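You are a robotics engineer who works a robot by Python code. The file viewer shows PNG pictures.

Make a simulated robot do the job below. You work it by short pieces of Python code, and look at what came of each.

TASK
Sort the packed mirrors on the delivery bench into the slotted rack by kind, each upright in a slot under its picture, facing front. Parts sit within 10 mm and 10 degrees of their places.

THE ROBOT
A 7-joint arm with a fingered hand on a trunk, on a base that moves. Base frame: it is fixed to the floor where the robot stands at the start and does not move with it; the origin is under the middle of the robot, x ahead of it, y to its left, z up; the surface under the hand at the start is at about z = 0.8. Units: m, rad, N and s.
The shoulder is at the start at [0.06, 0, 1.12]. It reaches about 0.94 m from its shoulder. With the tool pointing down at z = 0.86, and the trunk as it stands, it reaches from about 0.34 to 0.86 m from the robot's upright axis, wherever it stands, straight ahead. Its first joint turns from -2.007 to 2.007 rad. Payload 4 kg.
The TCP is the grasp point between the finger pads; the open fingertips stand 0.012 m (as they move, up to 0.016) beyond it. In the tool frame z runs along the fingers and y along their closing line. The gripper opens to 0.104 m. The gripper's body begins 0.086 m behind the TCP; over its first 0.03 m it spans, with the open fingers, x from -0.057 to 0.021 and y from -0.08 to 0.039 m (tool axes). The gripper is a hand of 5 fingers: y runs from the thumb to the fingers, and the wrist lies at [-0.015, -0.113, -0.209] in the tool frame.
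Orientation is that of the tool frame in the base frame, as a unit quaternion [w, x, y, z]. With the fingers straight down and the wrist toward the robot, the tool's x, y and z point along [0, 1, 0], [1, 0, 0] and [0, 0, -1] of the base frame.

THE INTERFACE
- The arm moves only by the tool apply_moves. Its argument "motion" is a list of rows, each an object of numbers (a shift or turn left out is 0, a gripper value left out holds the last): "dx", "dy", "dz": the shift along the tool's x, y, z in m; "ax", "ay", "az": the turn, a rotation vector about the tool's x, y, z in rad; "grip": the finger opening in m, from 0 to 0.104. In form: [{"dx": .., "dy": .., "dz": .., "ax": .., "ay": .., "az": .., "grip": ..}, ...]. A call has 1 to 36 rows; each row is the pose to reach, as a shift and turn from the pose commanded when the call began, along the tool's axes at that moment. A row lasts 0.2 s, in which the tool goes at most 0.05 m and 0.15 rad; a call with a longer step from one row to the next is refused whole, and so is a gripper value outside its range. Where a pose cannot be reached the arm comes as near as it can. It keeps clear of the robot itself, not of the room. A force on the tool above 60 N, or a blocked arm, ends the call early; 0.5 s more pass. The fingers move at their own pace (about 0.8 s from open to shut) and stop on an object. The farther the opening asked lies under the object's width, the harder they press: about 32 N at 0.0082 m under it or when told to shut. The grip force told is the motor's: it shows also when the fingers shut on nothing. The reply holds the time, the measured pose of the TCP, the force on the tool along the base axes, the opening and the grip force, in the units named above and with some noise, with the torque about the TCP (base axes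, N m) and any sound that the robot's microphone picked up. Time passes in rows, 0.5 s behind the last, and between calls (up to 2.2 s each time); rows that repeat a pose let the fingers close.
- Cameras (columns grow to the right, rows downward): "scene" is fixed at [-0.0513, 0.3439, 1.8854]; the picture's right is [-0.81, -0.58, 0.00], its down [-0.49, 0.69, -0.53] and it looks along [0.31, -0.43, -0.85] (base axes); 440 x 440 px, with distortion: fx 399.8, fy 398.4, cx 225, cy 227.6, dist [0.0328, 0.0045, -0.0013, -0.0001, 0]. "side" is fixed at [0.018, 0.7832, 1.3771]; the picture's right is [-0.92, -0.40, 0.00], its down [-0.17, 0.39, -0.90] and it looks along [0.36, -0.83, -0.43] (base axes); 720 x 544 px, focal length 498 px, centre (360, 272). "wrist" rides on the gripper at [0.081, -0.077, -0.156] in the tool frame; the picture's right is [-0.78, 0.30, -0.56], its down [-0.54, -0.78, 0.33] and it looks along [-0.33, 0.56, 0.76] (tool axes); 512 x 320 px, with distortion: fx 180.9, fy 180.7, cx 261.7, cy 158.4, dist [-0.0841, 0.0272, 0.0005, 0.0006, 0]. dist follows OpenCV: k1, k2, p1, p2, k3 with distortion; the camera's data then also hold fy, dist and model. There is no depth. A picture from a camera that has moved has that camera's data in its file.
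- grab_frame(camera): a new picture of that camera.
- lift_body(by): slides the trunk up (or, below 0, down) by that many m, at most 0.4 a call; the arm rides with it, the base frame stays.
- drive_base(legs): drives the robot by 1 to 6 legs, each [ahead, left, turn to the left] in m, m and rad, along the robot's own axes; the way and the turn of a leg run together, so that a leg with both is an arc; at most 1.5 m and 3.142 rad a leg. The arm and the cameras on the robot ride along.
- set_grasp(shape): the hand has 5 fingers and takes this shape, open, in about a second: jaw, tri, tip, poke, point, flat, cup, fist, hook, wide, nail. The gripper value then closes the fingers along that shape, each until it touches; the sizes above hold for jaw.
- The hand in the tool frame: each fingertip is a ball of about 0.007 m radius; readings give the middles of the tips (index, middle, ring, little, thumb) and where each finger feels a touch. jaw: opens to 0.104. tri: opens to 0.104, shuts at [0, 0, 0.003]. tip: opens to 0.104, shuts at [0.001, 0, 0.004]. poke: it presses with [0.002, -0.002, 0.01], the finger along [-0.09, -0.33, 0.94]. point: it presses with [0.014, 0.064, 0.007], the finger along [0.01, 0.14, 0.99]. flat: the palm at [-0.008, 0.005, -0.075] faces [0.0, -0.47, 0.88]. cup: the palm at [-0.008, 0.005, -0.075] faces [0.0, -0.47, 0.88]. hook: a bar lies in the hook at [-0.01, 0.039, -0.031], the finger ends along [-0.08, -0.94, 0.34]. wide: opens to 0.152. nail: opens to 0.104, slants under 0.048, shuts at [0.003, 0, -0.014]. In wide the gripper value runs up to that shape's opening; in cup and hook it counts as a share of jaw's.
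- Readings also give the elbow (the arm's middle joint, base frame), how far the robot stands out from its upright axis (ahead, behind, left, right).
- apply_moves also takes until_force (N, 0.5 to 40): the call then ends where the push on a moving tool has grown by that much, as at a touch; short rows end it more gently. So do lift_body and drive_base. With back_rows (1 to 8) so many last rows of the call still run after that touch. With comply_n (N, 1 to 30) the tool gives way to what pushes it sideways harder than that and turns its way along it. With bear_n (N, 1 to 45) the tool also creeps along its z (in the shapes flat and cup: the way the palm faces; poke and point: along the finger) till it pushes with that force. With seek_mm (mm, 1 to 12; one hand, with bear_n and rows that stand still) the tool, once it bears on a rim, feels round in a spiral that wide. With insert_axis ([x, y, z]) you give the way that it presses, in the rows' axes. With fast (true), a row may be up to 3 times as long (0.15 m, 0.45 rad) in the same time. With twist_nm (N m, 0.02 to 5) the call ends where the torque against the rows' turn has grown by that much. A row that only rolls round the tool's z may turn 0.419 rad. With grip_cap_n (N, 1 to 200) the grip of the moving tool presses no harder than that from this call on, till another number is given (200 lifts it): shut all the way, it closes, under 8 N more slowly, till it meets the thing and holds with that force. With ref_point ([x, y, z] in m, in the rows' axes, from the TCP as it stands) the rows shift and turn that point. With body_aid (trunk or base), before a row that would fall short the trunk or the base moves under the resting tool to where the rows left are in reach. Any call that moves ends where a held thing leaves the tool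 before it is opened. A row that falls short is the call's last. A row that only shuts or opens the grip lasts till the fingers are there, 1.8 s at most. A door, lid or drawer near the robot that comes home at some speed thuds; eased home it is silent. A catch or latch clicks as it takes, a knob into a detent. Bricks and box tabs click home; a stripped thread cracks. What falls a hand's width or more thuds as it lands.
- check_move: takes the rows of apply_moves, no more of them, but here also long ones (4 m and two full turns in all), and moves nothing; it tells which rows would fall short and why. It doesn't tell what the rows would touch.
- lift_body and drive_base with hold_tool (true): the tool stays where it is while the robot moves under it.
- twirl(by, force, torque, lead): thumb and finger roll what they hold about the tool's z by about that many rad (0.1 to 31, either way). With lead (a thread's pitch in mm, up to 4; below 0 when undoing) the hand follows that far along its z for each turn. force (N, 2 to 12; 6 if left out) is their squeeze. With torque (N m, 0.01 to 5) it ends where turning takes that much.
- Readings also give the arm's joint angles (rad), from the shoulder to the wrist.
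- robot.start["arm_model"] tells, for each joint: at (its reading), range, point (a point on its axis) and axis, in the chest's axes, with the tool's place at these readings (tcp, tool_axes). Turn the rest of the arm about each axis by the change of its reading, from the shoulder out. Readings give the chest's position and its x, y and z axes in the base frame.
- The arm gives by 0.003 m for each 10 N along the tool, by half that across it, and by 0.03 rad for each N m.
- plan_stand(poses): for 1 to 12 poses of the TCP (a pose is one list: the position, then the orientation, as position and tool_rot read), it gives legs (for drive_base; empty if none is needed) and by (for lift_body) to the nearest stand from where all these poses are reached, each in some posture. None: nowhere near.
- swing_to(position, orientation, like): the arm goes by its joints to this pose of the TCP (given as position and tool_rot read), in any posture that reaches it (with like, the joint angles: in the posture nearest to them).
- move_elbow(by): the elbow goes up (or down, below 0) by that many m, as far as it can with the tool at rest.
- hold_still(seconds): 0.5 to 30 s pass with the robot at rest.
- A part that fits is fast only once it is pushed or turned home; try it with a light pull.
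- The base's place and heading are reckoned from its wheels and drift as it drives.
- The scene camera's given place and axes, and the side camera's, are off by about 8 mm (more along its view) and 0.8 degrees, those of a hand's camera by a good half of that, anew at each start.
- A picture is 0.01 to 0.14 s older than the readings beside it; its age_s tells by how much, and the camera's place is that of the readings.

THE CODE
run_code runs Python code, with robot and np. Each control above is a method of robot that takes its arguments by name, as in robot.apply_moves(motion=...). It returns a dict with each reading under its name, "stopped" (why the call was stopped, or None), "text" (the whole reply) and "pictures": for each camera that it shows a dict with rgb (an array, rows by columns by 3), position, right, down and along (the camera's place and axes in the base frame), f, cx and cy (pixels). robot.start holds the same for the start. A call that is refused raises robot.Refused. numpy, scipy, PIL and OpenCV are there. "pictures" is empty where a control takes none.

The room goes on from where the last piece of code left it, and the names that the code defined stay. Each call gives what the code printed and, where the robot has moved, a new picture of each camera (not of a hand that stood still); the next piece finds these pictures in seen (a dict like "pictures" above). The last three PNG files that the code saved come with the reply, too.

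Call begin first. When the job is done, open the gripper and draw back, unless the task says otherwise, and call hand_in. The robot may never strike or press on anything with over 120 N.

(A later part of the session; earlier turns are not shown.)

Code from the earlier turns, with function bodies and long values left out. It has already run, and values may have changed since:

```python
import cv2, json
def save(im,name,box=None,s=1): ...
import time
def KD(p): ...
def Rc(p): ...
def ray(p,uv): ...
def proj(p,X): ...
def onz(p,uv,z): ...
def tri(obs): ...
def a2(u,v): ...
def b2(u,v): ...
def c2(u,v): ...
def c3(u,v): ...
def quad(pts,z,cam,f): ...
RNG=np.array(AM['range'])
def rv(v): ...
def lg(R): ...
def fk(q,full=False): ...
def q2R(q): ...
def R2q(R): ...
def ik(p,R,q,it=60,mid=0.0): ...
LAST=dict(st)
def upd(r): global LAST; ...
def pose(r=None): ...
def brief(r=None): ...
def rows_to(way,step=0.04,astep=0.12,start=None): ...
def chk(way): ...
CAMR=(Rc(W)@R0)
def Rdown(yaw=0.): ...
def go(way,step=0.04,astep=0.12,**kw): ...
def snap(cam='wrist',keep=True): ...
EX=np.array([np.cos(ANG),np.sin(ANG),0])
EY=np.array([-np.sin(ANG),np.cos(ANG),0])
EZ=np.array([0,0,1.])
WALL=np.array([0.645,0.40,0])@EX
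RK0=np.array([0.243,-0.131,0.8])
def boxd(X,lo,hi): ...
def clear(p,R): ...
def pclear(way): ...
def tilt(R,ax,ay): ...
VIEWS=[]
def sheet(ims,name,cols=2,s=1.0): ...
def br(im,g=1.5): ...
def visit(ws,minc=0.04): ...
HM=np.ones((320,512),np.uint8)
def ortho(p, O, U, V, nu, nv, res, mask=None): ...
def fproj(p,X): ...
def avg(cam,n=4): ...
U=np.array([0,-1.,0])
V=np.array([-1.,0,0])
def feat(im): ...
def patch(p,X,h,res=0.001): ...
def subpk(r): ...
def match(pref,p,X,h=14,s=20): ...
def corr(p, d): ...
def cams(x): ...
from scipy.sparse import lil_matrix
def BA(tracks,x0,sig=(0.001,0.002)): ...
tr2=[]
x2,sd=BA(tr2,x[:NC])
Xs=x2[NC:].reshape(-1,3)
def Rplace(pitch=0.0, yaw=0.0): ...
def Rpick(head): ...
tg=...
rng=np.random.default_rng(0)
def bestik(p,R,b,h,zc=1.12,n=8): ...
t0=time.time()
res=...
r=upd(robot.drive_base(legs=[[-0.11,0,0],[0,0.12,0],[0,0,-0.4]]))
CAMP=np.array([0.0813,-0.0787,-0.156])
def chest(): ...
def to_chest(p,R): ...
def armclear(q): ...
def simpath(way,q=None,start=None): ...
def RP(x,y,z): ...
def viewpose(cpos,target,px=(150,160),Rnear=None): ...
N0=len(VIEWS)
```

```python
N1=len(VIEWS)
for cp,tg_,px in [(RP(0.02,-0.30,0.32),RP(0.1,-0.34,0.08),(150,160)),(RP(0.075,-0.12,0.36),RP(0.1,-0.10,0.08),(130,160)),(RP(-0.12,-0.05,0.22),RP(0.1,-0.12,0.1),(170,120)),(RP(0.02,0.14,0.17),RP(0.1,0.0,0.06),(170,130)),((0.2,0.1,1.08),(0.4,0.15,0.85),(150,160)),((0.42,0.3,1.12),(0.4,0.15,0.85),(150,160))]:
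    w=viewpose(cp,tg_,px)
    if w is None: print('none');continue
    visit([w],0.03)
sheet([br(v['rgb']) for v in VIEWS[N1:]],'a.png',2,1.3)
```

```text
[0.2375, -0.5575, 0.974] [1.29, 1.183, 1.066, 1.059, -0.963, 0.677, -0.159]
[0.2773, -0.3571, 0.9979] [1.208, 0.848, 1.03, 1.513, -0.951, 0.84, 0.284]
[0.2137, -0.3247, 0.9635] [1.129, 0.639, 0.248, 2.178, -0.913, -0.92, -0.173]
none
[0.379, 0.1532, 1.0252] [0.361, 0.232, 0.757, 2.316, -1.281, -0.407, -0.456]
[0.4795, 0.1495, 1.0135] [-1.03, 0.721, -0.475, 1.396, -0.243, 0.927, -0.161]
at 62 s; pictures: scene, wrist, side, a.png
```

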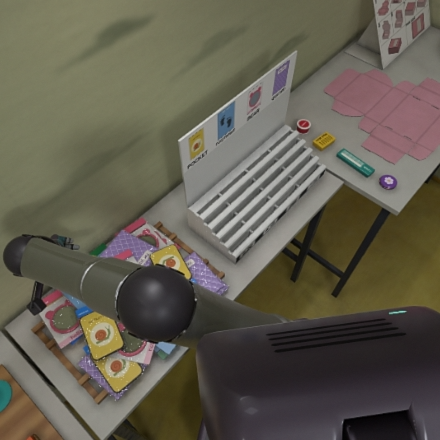

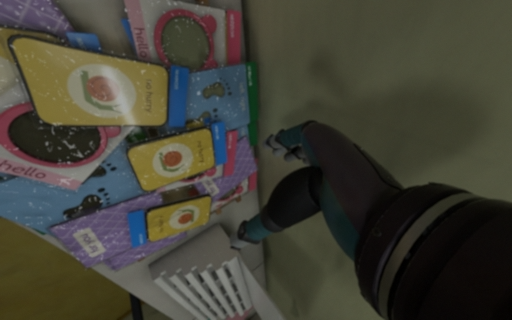

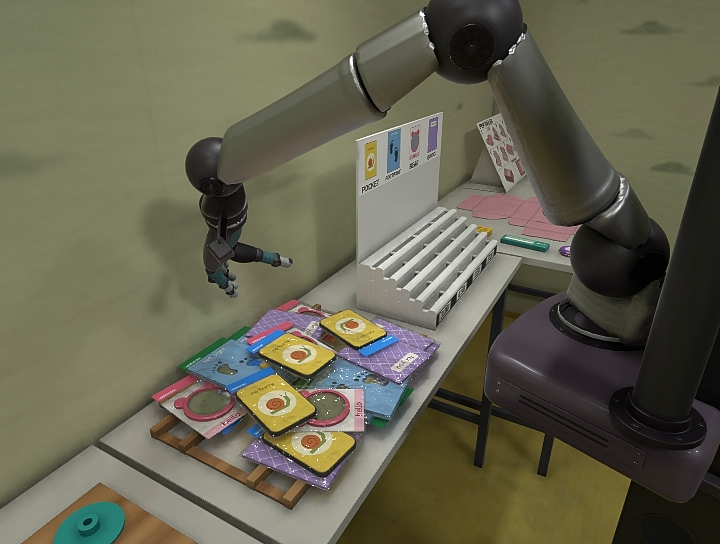

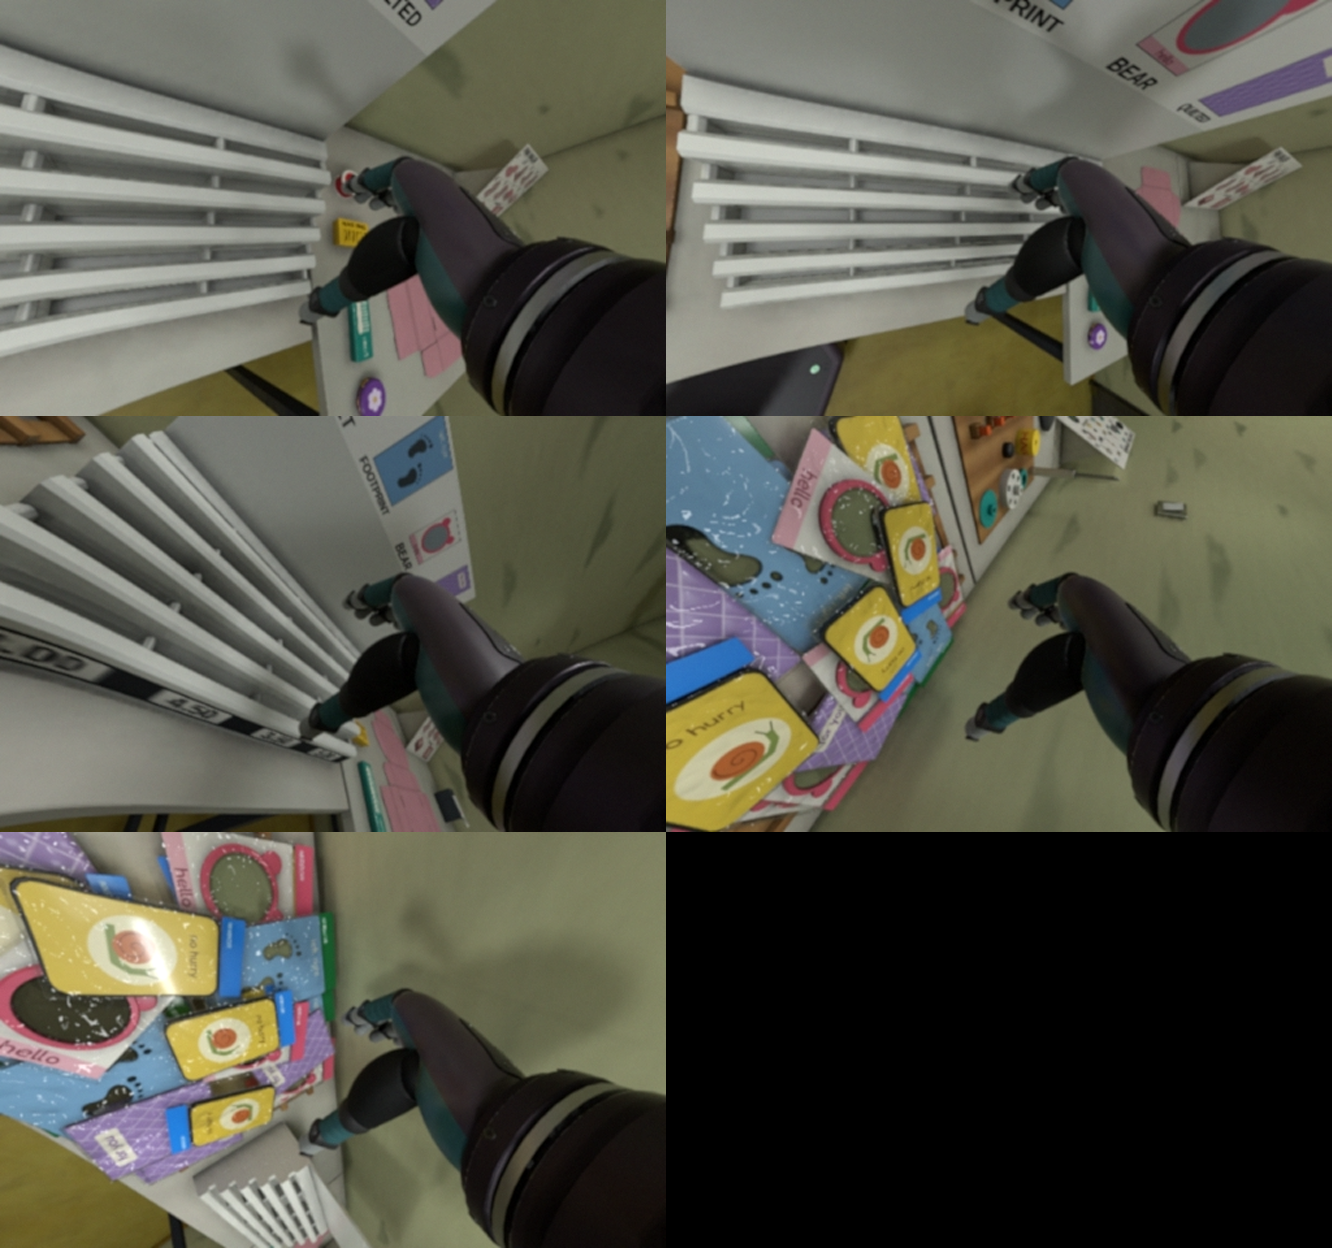

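```python
from scipy.optimize._numdiff import approx_derivative,group_columns
from scipy.sparse import diags
S1=avg('side');C1=avg('scene')
ALL=VIEWS[:20]+[S1,C1]
print(len(VIEWS))
NV=20;NC=21+6*NV
def moveframe(p,d):
    q=dict(p);R=rv([0,0,d[2]]);c=np.array([0.35,0.1,0])
    q['position']=R@(np.array(p['position'])-c)+c+np.array([d[0],d[1],0])
    for k in('right','down','along'): q[k]=R@np.array(p[k])
    return q
def cams(x):
    out=[]
    for k,p in enumerate(ALL):
        if k<NV:
            c=corr(corr(p,x[:6]),x[21+6*k:27+6*k])
            out.append(moveframe(c,x[18:21]) if k<11 else c)
        else: out.append(moveframe(corr(p,x[6:12] if k==NV else x[12:18]),x[18:21]))
    return out
def BA(tracks,x0,sig=(0.0007,0.0012)):
    ob=[[] for _ in ALL]
    for n,t in enumerate(tracks):
        for k,uv in t[2].items(): ob[k].append((n,*uv))
    ob=[np.array(o).reshape(-1,3) for o in ob]
    pri=np.r_[[.005]*3,[.008]*3,([.01]*3+[.015]*3)*2,.02,.02,.03,([sig[0]]*3+[sig[1]]*3)*NV]
    def f(x):
        cs=cams(x);X=x[NC:].reshape(-1,3)
        return np.concatenate([((fproj(c,X[o[:,0].astype(int)])[0]-o[:,1:])/0.4).ravel() for c,o in zip(cs,ob)]+[x[:NC]/pri])
    M=sum(2*len(o) for o in ob)+NC
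    sp=lil_matrix((M,NC+3*len(tracks)),dtype=int);r=0
    for k,o in enumerate(ob):
        for n in o[:,0].astype(int):
            sp[r:r+2,NC+3*n:NC+3*n+3]=1;sp[r:r+2,18:21]=1
            if k<NV: sp[r:r+2,:6]=1;sp[r:r+2,21+6*k:27+6*k]=1
            else: sp[r:r+2,6*(k-NV+1):6*(k-NV+1)+6]=1
            r+=2
    for i in range(NC): sp[r+i,i]=1
    x=np.r_[x0,np.array([t[1] for t in tracks]).ravel()]
    gr=group_columns(sp.tocsc())
    for it in range(20):
        e=f(x);J=approx_derivative(f,x,method='2-point',abs_step=1e-6,sparsity=(sp.tocsc(),gr))
        w=1/(1+(e/(8 if it<4 else 1.5))**2);w[-NC:]=1
        H=(J.T@diags(w)@J).toarray();dx=-np.linalg.solve(H+1e-3*np.eye(len(x)),J.T@(w*e));x=x+dx
    e=f(x)[:-NC]*0.4
    print('median px',np.median(np.abs(e)),'n',len(e),[len(o) for o in ob])
    return x,np.sqrt(np.diag(np.linalg.inv(H)))[:NC]
x3=np.r_[x2[:18],0,0,0,x2[18:84],np.zeros(54)]
def rematch(base,x,s,thr=0.86,minn=4):
    cs=cams(x);out=[]
    global U,V
    for ref,X,pl in base:
        U,V=pl
        tr={ref:fproj(cs[ref],X[None])[0][0]}
        for k,p in enumerate(cs):
            if k==ref: continue
            n=np.cross(V,U);d=p['position']-X
            if n@d/np.linalg.norm(d)<0.3: continue
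            r=match(cs[ref],p,X,12,s)
            if r and r[1]>thr: tr[k]=r[0]
        if len(tr)>=minn: out.append((ref,X,tr,pl))
    U=np.array([0,-1.,0]);V=np.array([-1.,0,0])
    return out
PL0=(np.array([0,-1.,0]),np.array([-1.,0,0]))
base=[(t[0],X,PL0) for t,X in zip(tr2,Xs)]
tr3=rematch(base,x3,10)
x3,sd=BA(tr3,x3);print(x3[:18].reshape(3,6),x3[18:21],sd[:21])
# board features
cs=cams(x3);PL1=(-EY,-EZ);Ob=RP(0.198,0.02,0.41)
ims=[]
for k in (12,13,14,16,17,20):
    im,m=ortho(cs[k],Ob,*PL1,520,170,0.001);ims.append(br(im,1.4)*m[...,None])
sheet(ims,'a.png',2,1.2)
```

```text
20
median px 0.15318483312074704 n 3054 [88, 115, 125, 90, 103, 138, 96, 95, 96, 121, 128, 116, 0, 0, 0, 0, 0, 0, 60, 11, 90, 55]
[[ 0.0027  0.0036 -0.0078  0.0126 -0.002   0.0086]
 [ 0.0003 -0.0015 -0.001   0.0008 -0.0011 -0.0043]
 [-0.0036  0.0034  0.0039  0.0001 -0.0104  0.0012]] [ 0.0035 -0.0075 -0.0082] [0.0005 0.0004 0.0009 0.0011 0.0008 0.0017 0.0019 0.0018 0.0024 0.0018 0.0021 0.0017 0.0042 0.0047 0.0032 0.0037 0.0036 0.0027 0.0006 0.0006 0.0011]
at 62 s; pictures: a.png
```

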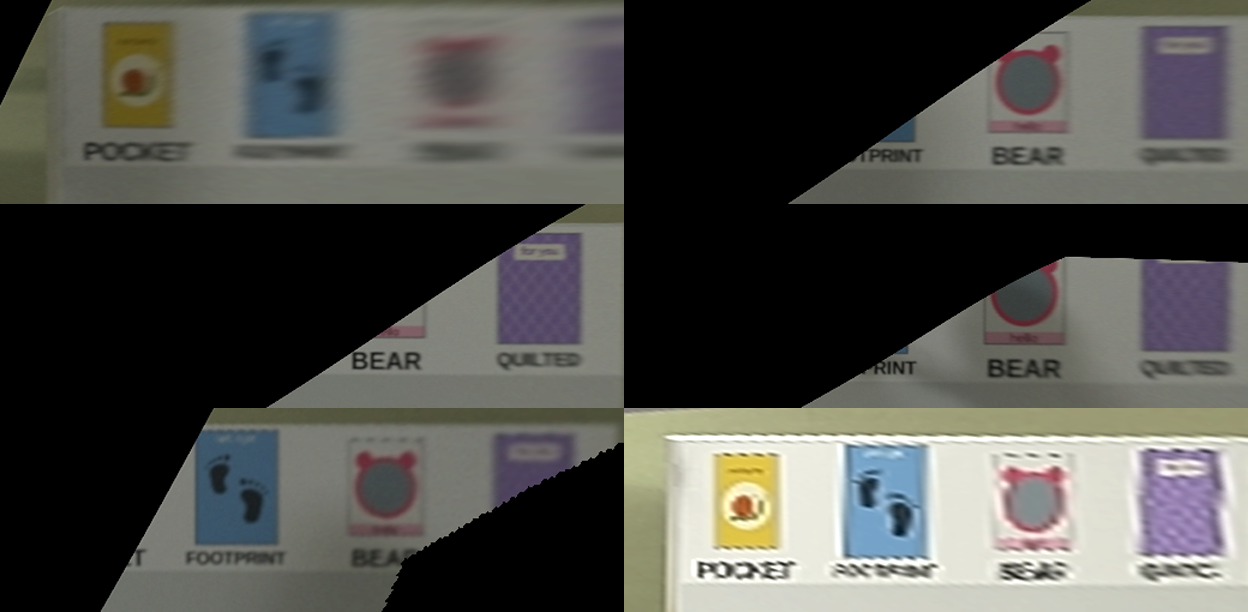

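```python
base=[(t[0],X,PL0) for t,X in zip(tr3,x3[NC:].reshape(-1,3))]
def bpt(i,j): return Ob-EY*i/1200-EZ*j/1200
bb=[(17,bpt(i,j),PL1) for i,j in [(218,75),(250,100),(200,150),(230,150),(265,150),(285,150),(205,128),(275,128),(365,55),(405,55),(360,110),(385,110),(365,150),(385,150),(505,45)]]+[(13,bpt(i,j),PL1) for i,j in [(385,155),(410,155),(435,155),(380,125),(432,122),(425,58),(385,100),(430,100),(530,135),(595,135),(545,45),(580,45),(530,155),(560,155),(595,155),(290,155),(275,155)]]
t_b=rematch(bb,x3,14,0.8,3);print(len(t_b))
t_h=rematch(base,x3,6)
x4,sd=BA(t_h+t_b,x3[:NC])
base=[(t[0],X,t[3]) for t,X in zip(t_h+t_b,x4[NC:].reshape(-1,3))]
tr4=rematch(base,x4,4,0.85,3)
x4,sd=BA(tr4,x4[:NC]);print(x4[:18].reshape(3,6),x4[18:21],sd[:21])
X4=x4[NC:].reshape(-1,3)
Xb=X4[X4[:,2]>1];print(np.c_[(Xb-RK0)@EX,(Xb-RK0)@EY,Xb[:,2]])
print(x4[21:NC].reshape(-1,6)[11:])
cs=cams(x4)
ims=[]
for k in (12,19,20,21):
    im,m=ortho(cs[k],RP(-0.02,0,0.16),EX,-EZ,480,360,0.0005);ims.append(br(im,1.5 if k<20 else 1.1)*m[...,None])
sheet(ims,'a.png',2,1.3)
```

```text
16
median px 0.15360062725218881 n 3408 [82, 115, 125, 88, 103, 137, 95, 94, 96, 121, 129, 126, 1, 16, 1, 0, 14, 4, 93, 108, 105, 51]
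median px 0.14641444265390646 n 3372 [79, 114, 124, 90, 97, 133, 93, 93, 95, 120, 130, 125, 1, 15, 7, 0, 13, 9, 84, 106, 97, 61]
[[ 0.0031  0.0038 -0.0094  0.0113 -0.0023  0.0099]
 [ 0.0021  0.0001 -0.0021 -0.002   0.0008 -0.0042]
 [-0.0017  0.0071  0.0013 -0.0039 -0.0092  0.0011]] [ 0.0032 -0.0079 -0.0096] [0.0004 0.0003 0.0006 0.0008 0.0007 0.0011 0.0014 0.0014 0.0015 0.0012 0.0015 0.0013 0.0028 0.0041 0.0016 0.0034 0.0024 0.0014 0.0005 0.0005 0.0009]
[[ 0.1843 -0.1943  1.0842]
 [ 0.1851 -0.2116  1.0842]
 [ 0.1849 -0.2778  1.0847]
 [ 0.1844 -0.296   1.0851]
 [ 0.1845 -0.3152  1.085 ]
 [ 0.1847 -0.2727  1.1077]
 [ 0.1843 -0.3118  1.1102]
 [ 0.1841 -0.2763  1.1269]
 [ 0.1844 -0.311   1.1267]
 [ 0.1841 -0.3862  1.1003]
 [ 0.1839 -0.4373  1.1003]
 [ 0.1837 -0.3857  1.0851]
 [ 0.1838 -0.4099  1.0851]
 [ 0.1838 -0.4358  1.085 ]
 [ 0.1847 -0.2049  1.0844]]
[[ 0.0007  0.0004  0.0002  0.0003 -0.0002 -0.0003]
 [ 0.     -0.      0.     -0.     -0.0001  0.    ]
 [-0.0009  0.      0.0006  0.0003  0.0007  0.0005]
 [ 0.0003 -0.0001 -0.0001 -0.0002 -0.0002 -0.    ]
 [ 0.      0.      0.      0.      0.      0.    ]
 [-0.0009  0.0001  0.0001  0.0001  0.0006  0.0002]
 [ 0.0004  0.0005 -0.0006  0.0002 -0.0001  0.    ]
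 [ 0.0003  0.0005  0.0003 -0.0014 -0.0005  0.0002]
 [-0.0002 -0.0009  0.0009  0.0004 -0.0008 -0.0007]]
at 62 s; pictures: a.png
```

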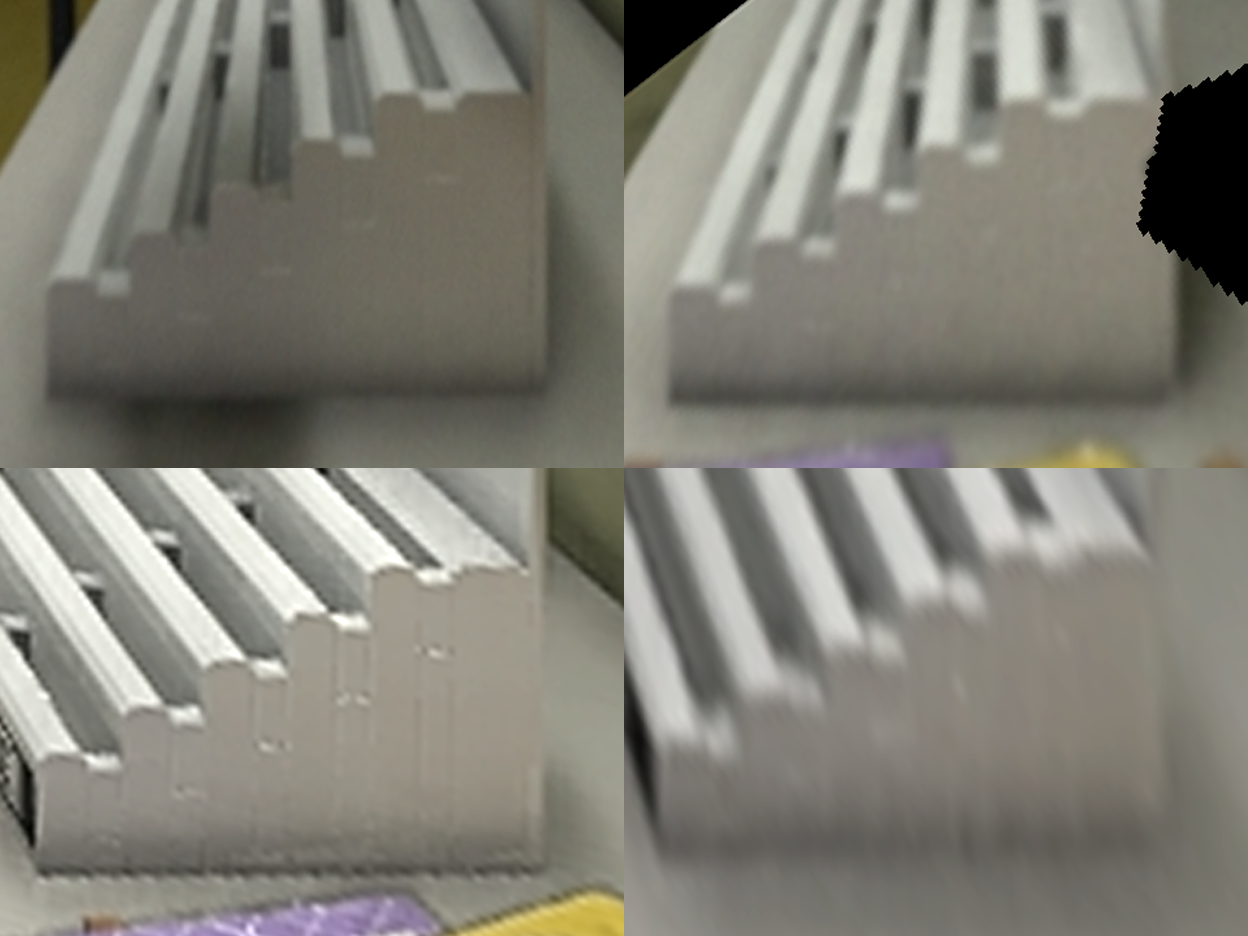

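```python
CAL={'wrist':x4[:6].copy(),'side':x4[6:12].copy(),'scene':x4[12:18].copy()};OFF=x4[18:21].copy()
def cal(p):
    c=corr(p,CAL[p['cam']])
    return c if p['cam']=='wrist' else moveframe(c,OFF)
def edg(im):
    g=cv2.GaussianBlur(cv2.cvtColor(im,cv2.COLOR_RGB2GRAY).astype(np.float32),(0,0),2)
    return np.hypot(cv2.Sobel(g,-1,1,0),cv2.Sobel(g,-1,0,1))
mk=np.zeros((360,480),np.uint8);cv2.polylines(mk,[np.array([(36,300),(36,215),(80,220),(100,180),(140,185),(165,143),(200,150),(228,108),(270,115),(292,72),(410,72),(418,300)])],True,1,26)
for y in np.arange(0.002,-0.016,-0.002):
    E=[edg(ortho(cs[k],RP(-0.02,y,0.16),EX,-EZ,480,360,0.0005)[0])[mk>0] for k in (12,19,20,21)]
    print(round(y,3),np.corrcoef(E)[np.triu_indices(4,1)].round(2))
```

```text
0.002 [0.19 0.14 0.27 0.25 0.07 0.21]
0.0 [0.32 0.18 0.34 0.23 0.19 0.42]
-0.002 [0.47 0.24 0.35 0.22 0.27 0.52]
-0.004 [0.55 0.3  0.36 0.23 0.28 0.47]
-0.006 [0.58 0.34 0.37 0.24 0.26 0.45]
-0.008 [0.55 0.36 0.41 0.24 0.24 0.48]
-0.01 [0.51 0.33 0.48 0.21 0.26 0.52]
-0.012 [0.48 0.3  0.52 0.18 0.28 0.56]
-0.014 [0.48 0.29 0.51 0.17 0.3  0.58]
at 62 s; pictures: none, as the robot has not moved
```

```python
def orthoX(p,X):
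    nv,nu=X.shape[:2]
    uv,z=fproj(p,X.reshape(-1,3));uv=uv.reshape(nv,nu,2).astype(np.float32)
    im=cv2.remap(p['rgb'],uv[...,0],uv[...,1],cv2.INTER_CUBIC)
    m=p.get('mask',HM if p.get('cam')=='wrist' else np.ones(p['rgb'].shape[:2],np.uint8))
    mm=cv2.remap(m,uv[...,0],uv[...,1],cv2.INTER_NEAREST)*(z.reshape(nv,nu)>0.02)
    return im,mm
def topview(p,y0,y1,res=0.0005,dz=0):
    yy,xx=np.meshgrid(np.arange(y0,y1,-res),np.arange(0.19,-0.02,-res))
    row=np.clip(np.floor((xx+0.003)/0.0315),0,4)
    zz=0.0475+0.018*row+dz
    X=RK0+EX*xx[...,None]+EY*yy[...,None]+EZ*zz[...,None]
    im,m=orthoX(p,X);im=(br(im,1.7 if p['cam']=='wrist' else 1)*m[...,None]).copy()
    for y in np.arange(0,-0.5,-0.02):
        i=int(round((y0-y)/res));cv2.line(im,(i,0),(i,8),(255,0,0),1);cv2.putText(im,'%d'%round(-y*1000),(i-10,20),0,0.35,(255,0,0),1)
    for x_ in np.arange(0,0.19,0.02):
        j=int(round((0.19-x_)/res));cv2.line(im,(0,j),(8,j),(255,0,0),1);cv2.putText(im,'%d'%round(x_*1000),(10,j+3),0,0.35,(255,0,0),1)
    return im
sheet([topview(cs[13],0.02,-0.30),topview(cs[16],0.02,-0.30),topview(cs[14],-0.18,-0.50),topview(cs[15],-0.18,-0.50)],'a.png',2,1.0)
```

```text
at 62 s; pictures: a.png
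```

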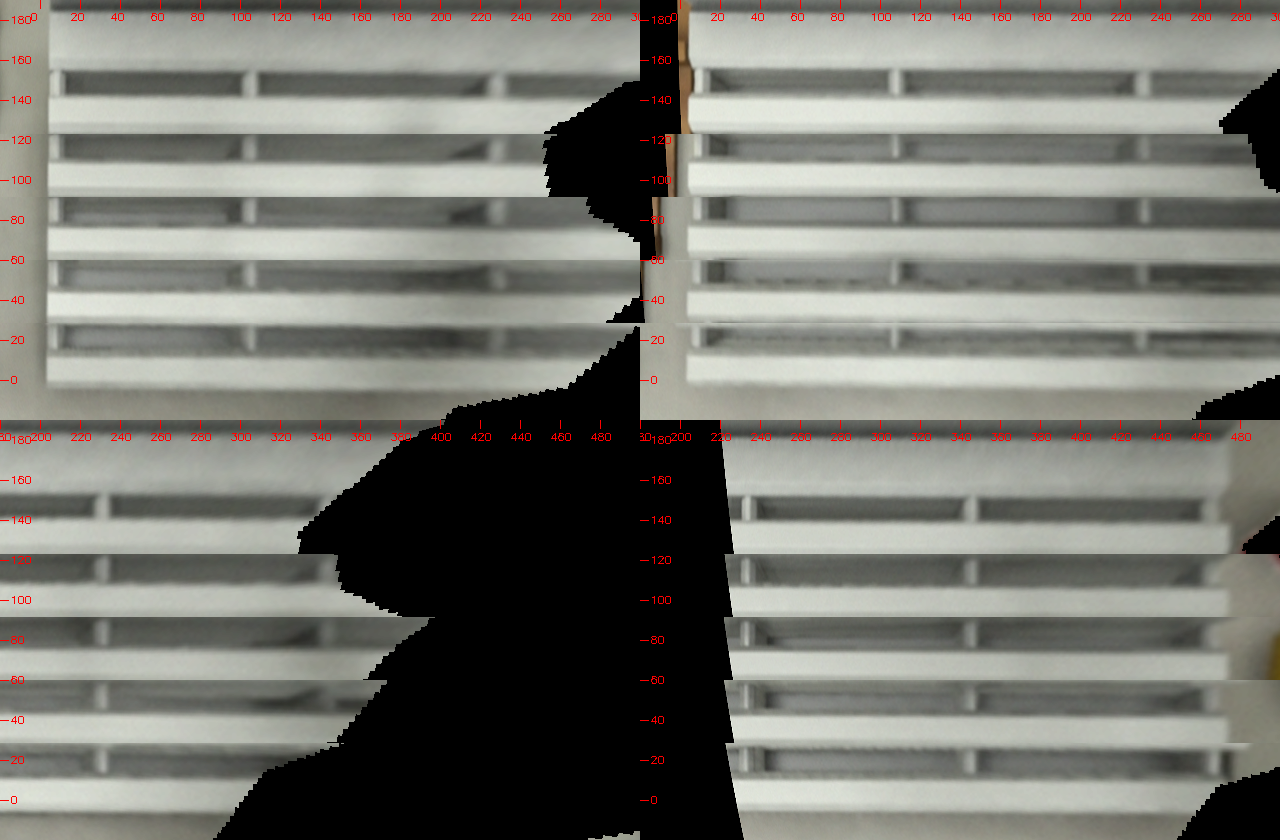

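```python
w=(np.array([0.36,0.25,1.05]),Rpick(0.0))
print(pclear([w]),simpath([w]))
visit([w])
def grip(g,n=1,**kw):
    return upd(robot.apply_moves(motion=[dict(grip=float(g))]*n,**kw))
ims=[];TIPS={}
for shape,gs in [('wide',[0.152,0.135,0.12,0.11,0.10,0.09,0.08,0.06]),('tri',[0.104,0.085,0.05,0.008]),('jaw',[0.104,0.095,0.085,0.008])]:
    upd(robot.set_grasp(shape=shape))
    for g in gs:
        r=grip(g);print(shape,g,r['width'],r['fingertips'],r['position']);TIPS[shape,g]=np.array(r['fingertips'])
        if (shape,g) in [('wide',0.11),('tri',0.085),('jaw',0.085),('jaw',0.008)]:
            s=cal(snap('side',False));u,v=fproj(s,pose()[0][None])[0][0].astype(int)
            ims.append(s['rgb'][max(0,v-130):v+30,u-80:u+80]);ims.append(br(snap('wrist',False)['rgb'][100:260,200:360],2))
grip(0.104)
sheet(ims,'a.png',4,2)
```

```text
{'wall': 0.036, 'board': 0.278, 'rack': 0.301, 'heap': 0.096} (array([-1.7055,  0.7653, -1.0721,  1.5562,  0.0423,  1.3752,  1.8572]), np.float64(2.6295509426113684e-06), np.float64(0.12672319450557212), np.float64(0.2492876771095769))
SKIP {'wall': 0.036, 'board': 0.278, 'rack': 0.301, 'heap': 0.096} every row is in reach
fingertips at the last pose, as now bent (base frame): [[0.366, 0.194, 1.048], [0.349, 0.193, 1.047], [0.332, 0.193, 1.051], [0.317, 0.196, 1.07], [0.36, 0.311, 1.048]]
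wide 0.152 0.1518 [[0.0059, 0.0824, -0.0151], [-0.0113, 0.0829, -0.0127], [-0.028, 0.0828, -0.0174], [-0.0447, 0.0748, -0.0344], [0.0002, -0.0835, -0.015]] [0.4796, 0.1495, 1.0135]
wide 0.135 0.1348 [[0.006, 0.0738, -0.007], [-0.0104, 0.0757, -0.0061], [-0.0287, 0.0748, -0.0097], [-0.0435, 0.0707, -0.0301], [-0.0004, -0.0752, -0.0081]] [0.4796, 0.1495, 1.0135]
wide 0.12 0.1184 [[0.0061, 0.0661, -0.0007], [-0.0106, 0.0675, -0.0011], [-0.0262, 0.0678, -0.0049], [-0.044, 0.0642, -0.0233], [0.0004, -0.0666, -0.0027]] [0.4796, 0.1495, 1.0135]
wide 0.11 0.109 [[0.0059, 0.0618, 0.0008], [-0.0111, 0.0625, 0.003], [-0.0269, 0.0631, -0.0028], [-0.0431, 0.06, -0.0207], [0.0002, -0.0632, 0.0003]] [0.4796, 0.1495, 1.0135]
wide 0.1 0.0964 [[0.0056, 0.0567, 0.0028], [-0.0112, 0.0573, 0.0049], [-0.0273, 0.0569, -0.0005], [-0.0432, 0.0554, -0.0195], [0.0, -0.0573, 0.0014]] [0.4796, 0.1495, 1.0135]
wide 0.09 0.0931 [[0.0058, 0.0515, 0.005], [-0.0103, 0.0516, 0.0046], [-0.0263, 0.0527, -0.0001], [-0.0425, 0.0519, -0.0172], [-0.0007, -0.0484, 0.0033]] [0.4796, 0.1495, 1.0135]
wide 0.08 0.0804 [[0.0061, 0.0471, 0.0047], [-0.0108, 0.0477, 0.003], [-0.027, 0.0474, 0.0], [-0.0433, 0.049, -0.0151], [-0.0009, -0.049, 0.0026]] [0.4796, 0.1495, 1.0135]
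wide 0.06 0.0602 [[0.0064, 0.0374, 0.0038], [-0.011, 0.0368, 0.0049], [-0.0272, 0.0379, -0.0002], [-0.0419, 0.04, -0.0119], [0.0003, -0.0372, 0.0029]] [0.4796, 0.1495, 1.0135]
tri 0.104 0.0978 [[0.0085, 0.0538, 0.0048], [-0.0084, 0.0587, 0.0045], [-0.0245, -0.0072, -0.0548], [-0.0378, -0.0077, -0.0613], [0.0001, -0.0598, 0.0019]] [0.4796, 0.1495, 1.0135]
tri 0.085 0.0889 [[0.0078, 0.0475, 0.0065], [-0.009, 0.0499, 0.0036], [-0.0245, -0.0072, -0.0548], [-0.0357, -0.0081, -0.0624], [0.0002, -0.0504, 0.0022]] [0.4796, 0.1495, 1.0135]
tri 0.05 0.049 [[0.0085, 0.0333, 0.0047], [-0.0088, 0.0299, 0.0031], [-0.0245, -0.0072, -0.0548], [-0.0357, -0.0081, -0.0624], [0.0, -0.0332, 0.0038]] [0.4796, 0.1495, 1.0135]
tri 0.008 0.0092 [[0.0084, 0.0098, 0.0052], [-0.009, 0.0096, 0.0034], [-0.0245, -0.0072, -0.0548], [-0.0357, -0.0081, -0.0624], [-0.0001, -0.0105, 0.0034]] [0.4796, 0.1495, 1.0135]
jaw 0.104 0.0979 [[0.0058, 0.055, 0.004], [-0.0107, 0.0584, 0.0043], [-0.0282, 0.0595, 0.0001], [-0.0423, 0.0553, -0.0189], [-0.0003, -0.0604, 0.0022]] [0.4796, 0.1495, 1.0135]
jaw 0.095 0.0961 [[0.0065, 0.0477, 0.0063], [-0.011, 0.0553, 0.0039], [-0.0285, 0.0546, -0.0003], [-0.0431, 0.0544, -0.0183], [0.0009, -0.0397, 0.0062]] [0.4796, 0.1495, 1.0135]
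jaw 0.085 0.0856 [[0.0065, 0.0496, 0.0045], [-0.0114, 0.0484, 0.0043], [-0.0264, 0.051, 0.0001], [-0.0435, 0.0516, -0.0158], [0.0, -0.0492, 0.0034]] [0.4796, 0.1495, 1.0135]
jaw 0.008 0.0091 [[0.0058, 0.0073, 0.0034], [-0.011, 0.0092, 0.0036], [-0.0267, 0.0125, -0.0002], [-0.0427, 0.0134, -0.0122], [0.0017, -0.0067, 0.0008]] [0.4796, 0.1495, 1.0135]
at 84 s; pictures: scene, wrist, side, a.png
```

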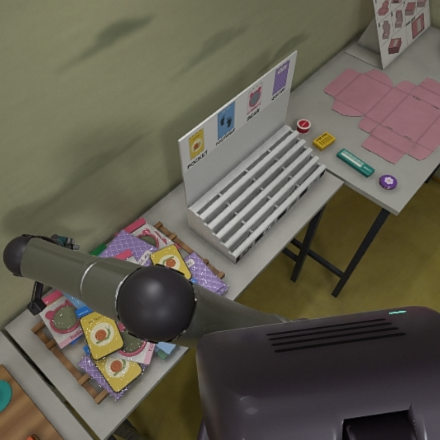

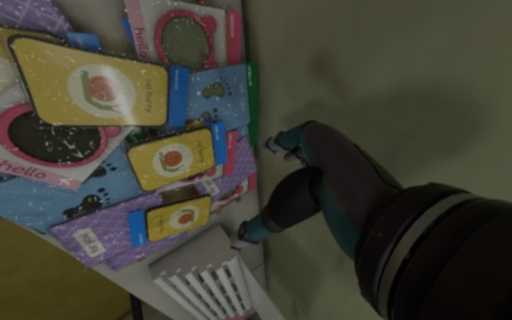

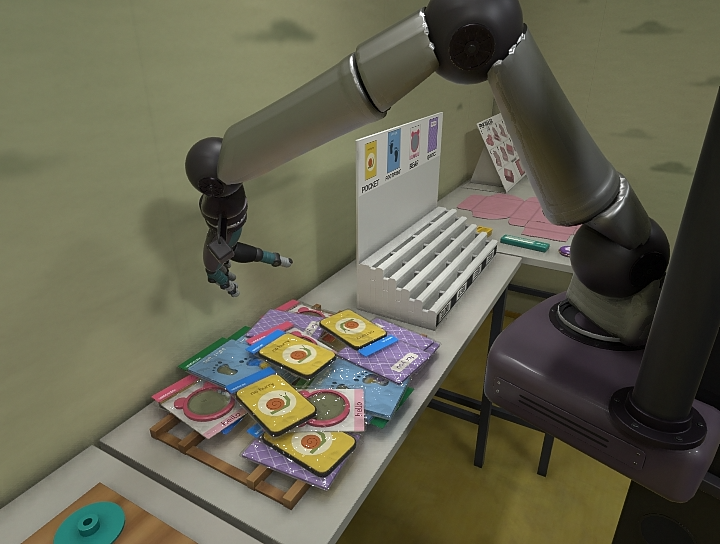

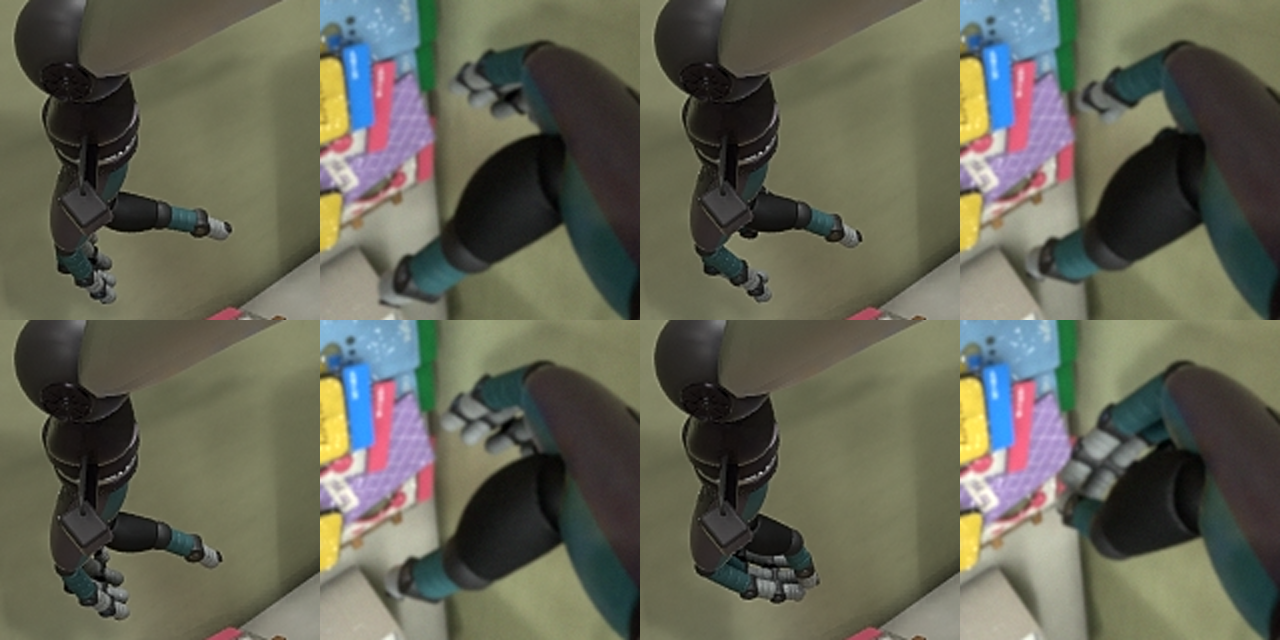

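```python
HV=[cs[k] for k in list(range(12))+[18,19,20]]   # heap views, calibrated
def frame(c,head,rx=0,ry=0):
    # pack frame: x = up (header), y = pack's left seen from the front, z = front normal
    return np.array(c,float),rv([0,0,head])@rv([rx,ry,0])
def grid(T,hl,hw,res):
    a,b=np.meshgrid(np.arange(hw,-hw-1e-9,-res),np.arange(hl,-hl-1e-9,-res))
    return T[0]+T[1][:,0]*b[...,None]+T[1][:,1]*a[...,None]
def feat2(im):
    l=np.log(cv2.medianBlur(im,3).astype(np.float32)+12);g=l.mean(2,keepdims=True)
    f=np.concatenate([(l-g)*1.5,g*0.7],2)
    return cv2.GaussianBlur(f,(0,0),0.8)
def hp(f,m,s=8):
    m=m.astype(np.float32)
    return f-cv2.GaussianBlur(f*m[...,None],(0,0),s)/(cv2.GaussianBlur(m,(0,0),s)[...,None]+1e-4)
def consist(T,hl,hw,views):
    X=grid(T,hl,hw,0.001);Fs=[];Ms=[]
    for p in views:
        im,m=orthoX(p,X)
        if m.mean()<0.5: continue
        Fs.append(hp(feat2(im),m));Ms.append(m>0)
    Fs=np.array(Fs);Ms=np.array(Ms)[...,None]
    mu=(Fs*Ms).sum(0)/np.maximum(Ms.sum(0),1)
    d=np.sqrt((((Fs-mu)**2).sum(-1,keepdims=True))+0.002)
    return (d*Ms).sum()/Ms.sum()
from scipy.optimize import minimize
def fitplane(c,head,hl,hw,views):
    def T(x): return frame(np.array(c)+[0,0,x[0]*0.002],head,x[1]*0.04,x[2]*0.04)
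    r=minimize(lambda x:consist(T(x),hl,hw,views),[0,0,0],method='Nelder-Mead',options=dict(initial_simplex=np.r_[np.zeros((1,3)),np.eye(3)],xatol=0.03,fatol=1e-5))
    return T(r.x),r.x*[0.002,0.04,0.04]
def merged(T,hl,hw,views,res=0.0005):
    X=grid(T,hl,hw,res);I=[]
    for p in views:
        im,m=orthoX(p,X);im=im.astype(float)*(1.5 if p['cam']=='wrist' else 1.0);im[m==0]=np.nan;I.append(im)
    import warnings
    with warnings.catch_warnings():
        warnings.simplefilter('ignore');out=np.nanmedian(I,0)
    return np.clip(np.nan_to_num(out),0,255).astype(np.uint8)
def ruled(im,hl,hw,res=0.0005):
    im=im.copy()
    for v in np.arange(-0.1,0.101,0.01):
        j=int(round((hl-v)/res));i=int(round((hw-v)/res));big=abs(round(v*100))%2==0
        if 0<=j<im.shape[0]:
            cv2.line(im,(0,j),(6,j),(255,0,0),1)
            if big: cv2.putText(im,'%d'%round(v*1000),(8,j+3),0,0.35,(255,0,0),1)
        if 0<=i<im.shape[1]:
            cv2.line(im,(i,0),(i,6),(255,0,0),1)
            if big: cv2.putText(im,'%d'%round(v*1000),(i-8,17),0,0.35,(255,0,0),1)
    return im
def o2w(i,j,z): return np.array([0.68-j*0.0005+0.0032,0.46-i*0.0005-0.0079,z])
ims=[];TT={}
for n,c,h,hl,hw in [('P1',o2w(640,490,0.858),-0.2,0.06,0.033),('P2',o2w(415,550,0.852),-0.48,0.06,0.033),('P3',o2w(890,640,0.851),np.pi-0.47,0.06,0.033),('Q1',o2w(810,835,0.843),np.pi-0.24,0.035,0.042)]:
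    T,d=fitplane(c,h,hl,hw,HV);TT[n]=T;print(n,T[0],d)
    ims.append(ruled(merged(T,0.11 if n=='Q1' else 0.09,0.07,HV,0.00045),0.11 if n=='Q1' else 0.09,0.07,0.00045))
sheet(ims,'a.png',4,1)
```

```text
P1 [0.4382 0.1321 0.8631] [ 0.0051 -0.0019  0.0175]
P2 [0.4082 0.2446 0.8543] [ 0.0023 -0.0085  0.0145]
P3 [0.3632 0.0071 0.8541] [0.0031 0.0066 0.0197]
Q1 [0.2657 0.0471 0.847 ] [0.004  0.0231 0.0726]
at 84 s; pictures: a.png
```

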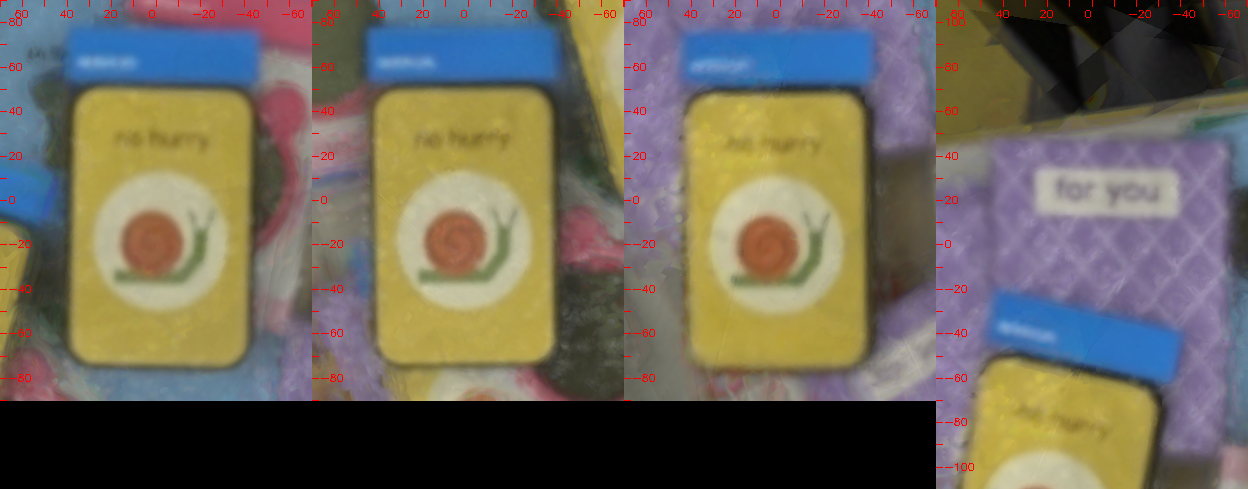

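```python
ANG=np.radians(-6.7)
EX=np.array([np.cos(ANG),np.sin(ANG),0]);EY=np.array([-np.sin(ANG),np.cos(ANG),0])
WALL=np.array([0.648,0.39,0])@EX
SX=lambda row:0.150-0.032*(5-row)
SF=lambda row:0.087-0.018*(5-row)
ST=lambda row:0.120-0.018*(5-row)
DIV=[-0.0075,-0.1075,-0.2325,-0.3465,-0.4705]
def drawl(im,p,A,B,s,col=(255,0,0),n=12):
    uv,z=fproj(p,np.linspace(A,B,n))
    if z.min()<0.02: return
    uv=((uv+0.5)*s-0.5)*16
    cv2.polylines(im,[np.clip(uv,-1e6,1e6).astype(np.int32)],False,col,1,cv2.LINE_AA,4)
def big(p,s,g=None):
    return cv2.resize(br(p['rgb'],g or (1.7 if p['cam']=='wrist' else 1.1)),None,fx=s,fy=s,interpolation=cv2.INTER_CUBIC)
def rackwire(im,p,s):
    for row in range(1,6):
        for d in DIV:
            for e in (-0.0035,0.0035):
                drawl(im,p,RP(SX(row)-0.007,d+e,ST(row)-0.005),RP(SX(row)+0.007,d+e,ST(row)-0.005),s,(0,0,255))
        for c in range(4):
            m=(DIV[c]+DIV[c+1])/2
            for e in (-0.007,0.007):
                drawl(im,p,RP(SX(row)+e,m+0.012,ST(row)-0.003),RP(SX(row)+e,m-0.012,ST(row)-0.003),s)
            drawl(im,p,RP(SX(row)-0.025,m+0.012,ST(row)-0.003),RP(SX(row)-0.025,m-0.012,ST(row)-0.003),s,(0,160,0))
ims=[]
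for k in (16,15):
    im=big(cs[k],4);rackwire(im,cs[k],4);ims.append(im[200:1000,:1100] if k==16 else im[200:1000,:1100])
save(ims[0],'a.png');save(ims[1],'b.png')
T=(RP(0.185,-0.24,0.33),np.array([EZ,EY,-EX]).T)
im=merged(T,0.07,0.26,[cs[k] for k in (13,14,16,17,20)],0.0005).copy()
for c in range(4):
    i=int((0.02-(DIV[c]+DIV[c+1])/2)/0.0005);cv2.line(im,(i,0),(i,280),(255,0,0),1)
save(im,'c.png')
```

```text
at 84 s; pictures: a.png, b.png, c.png
```

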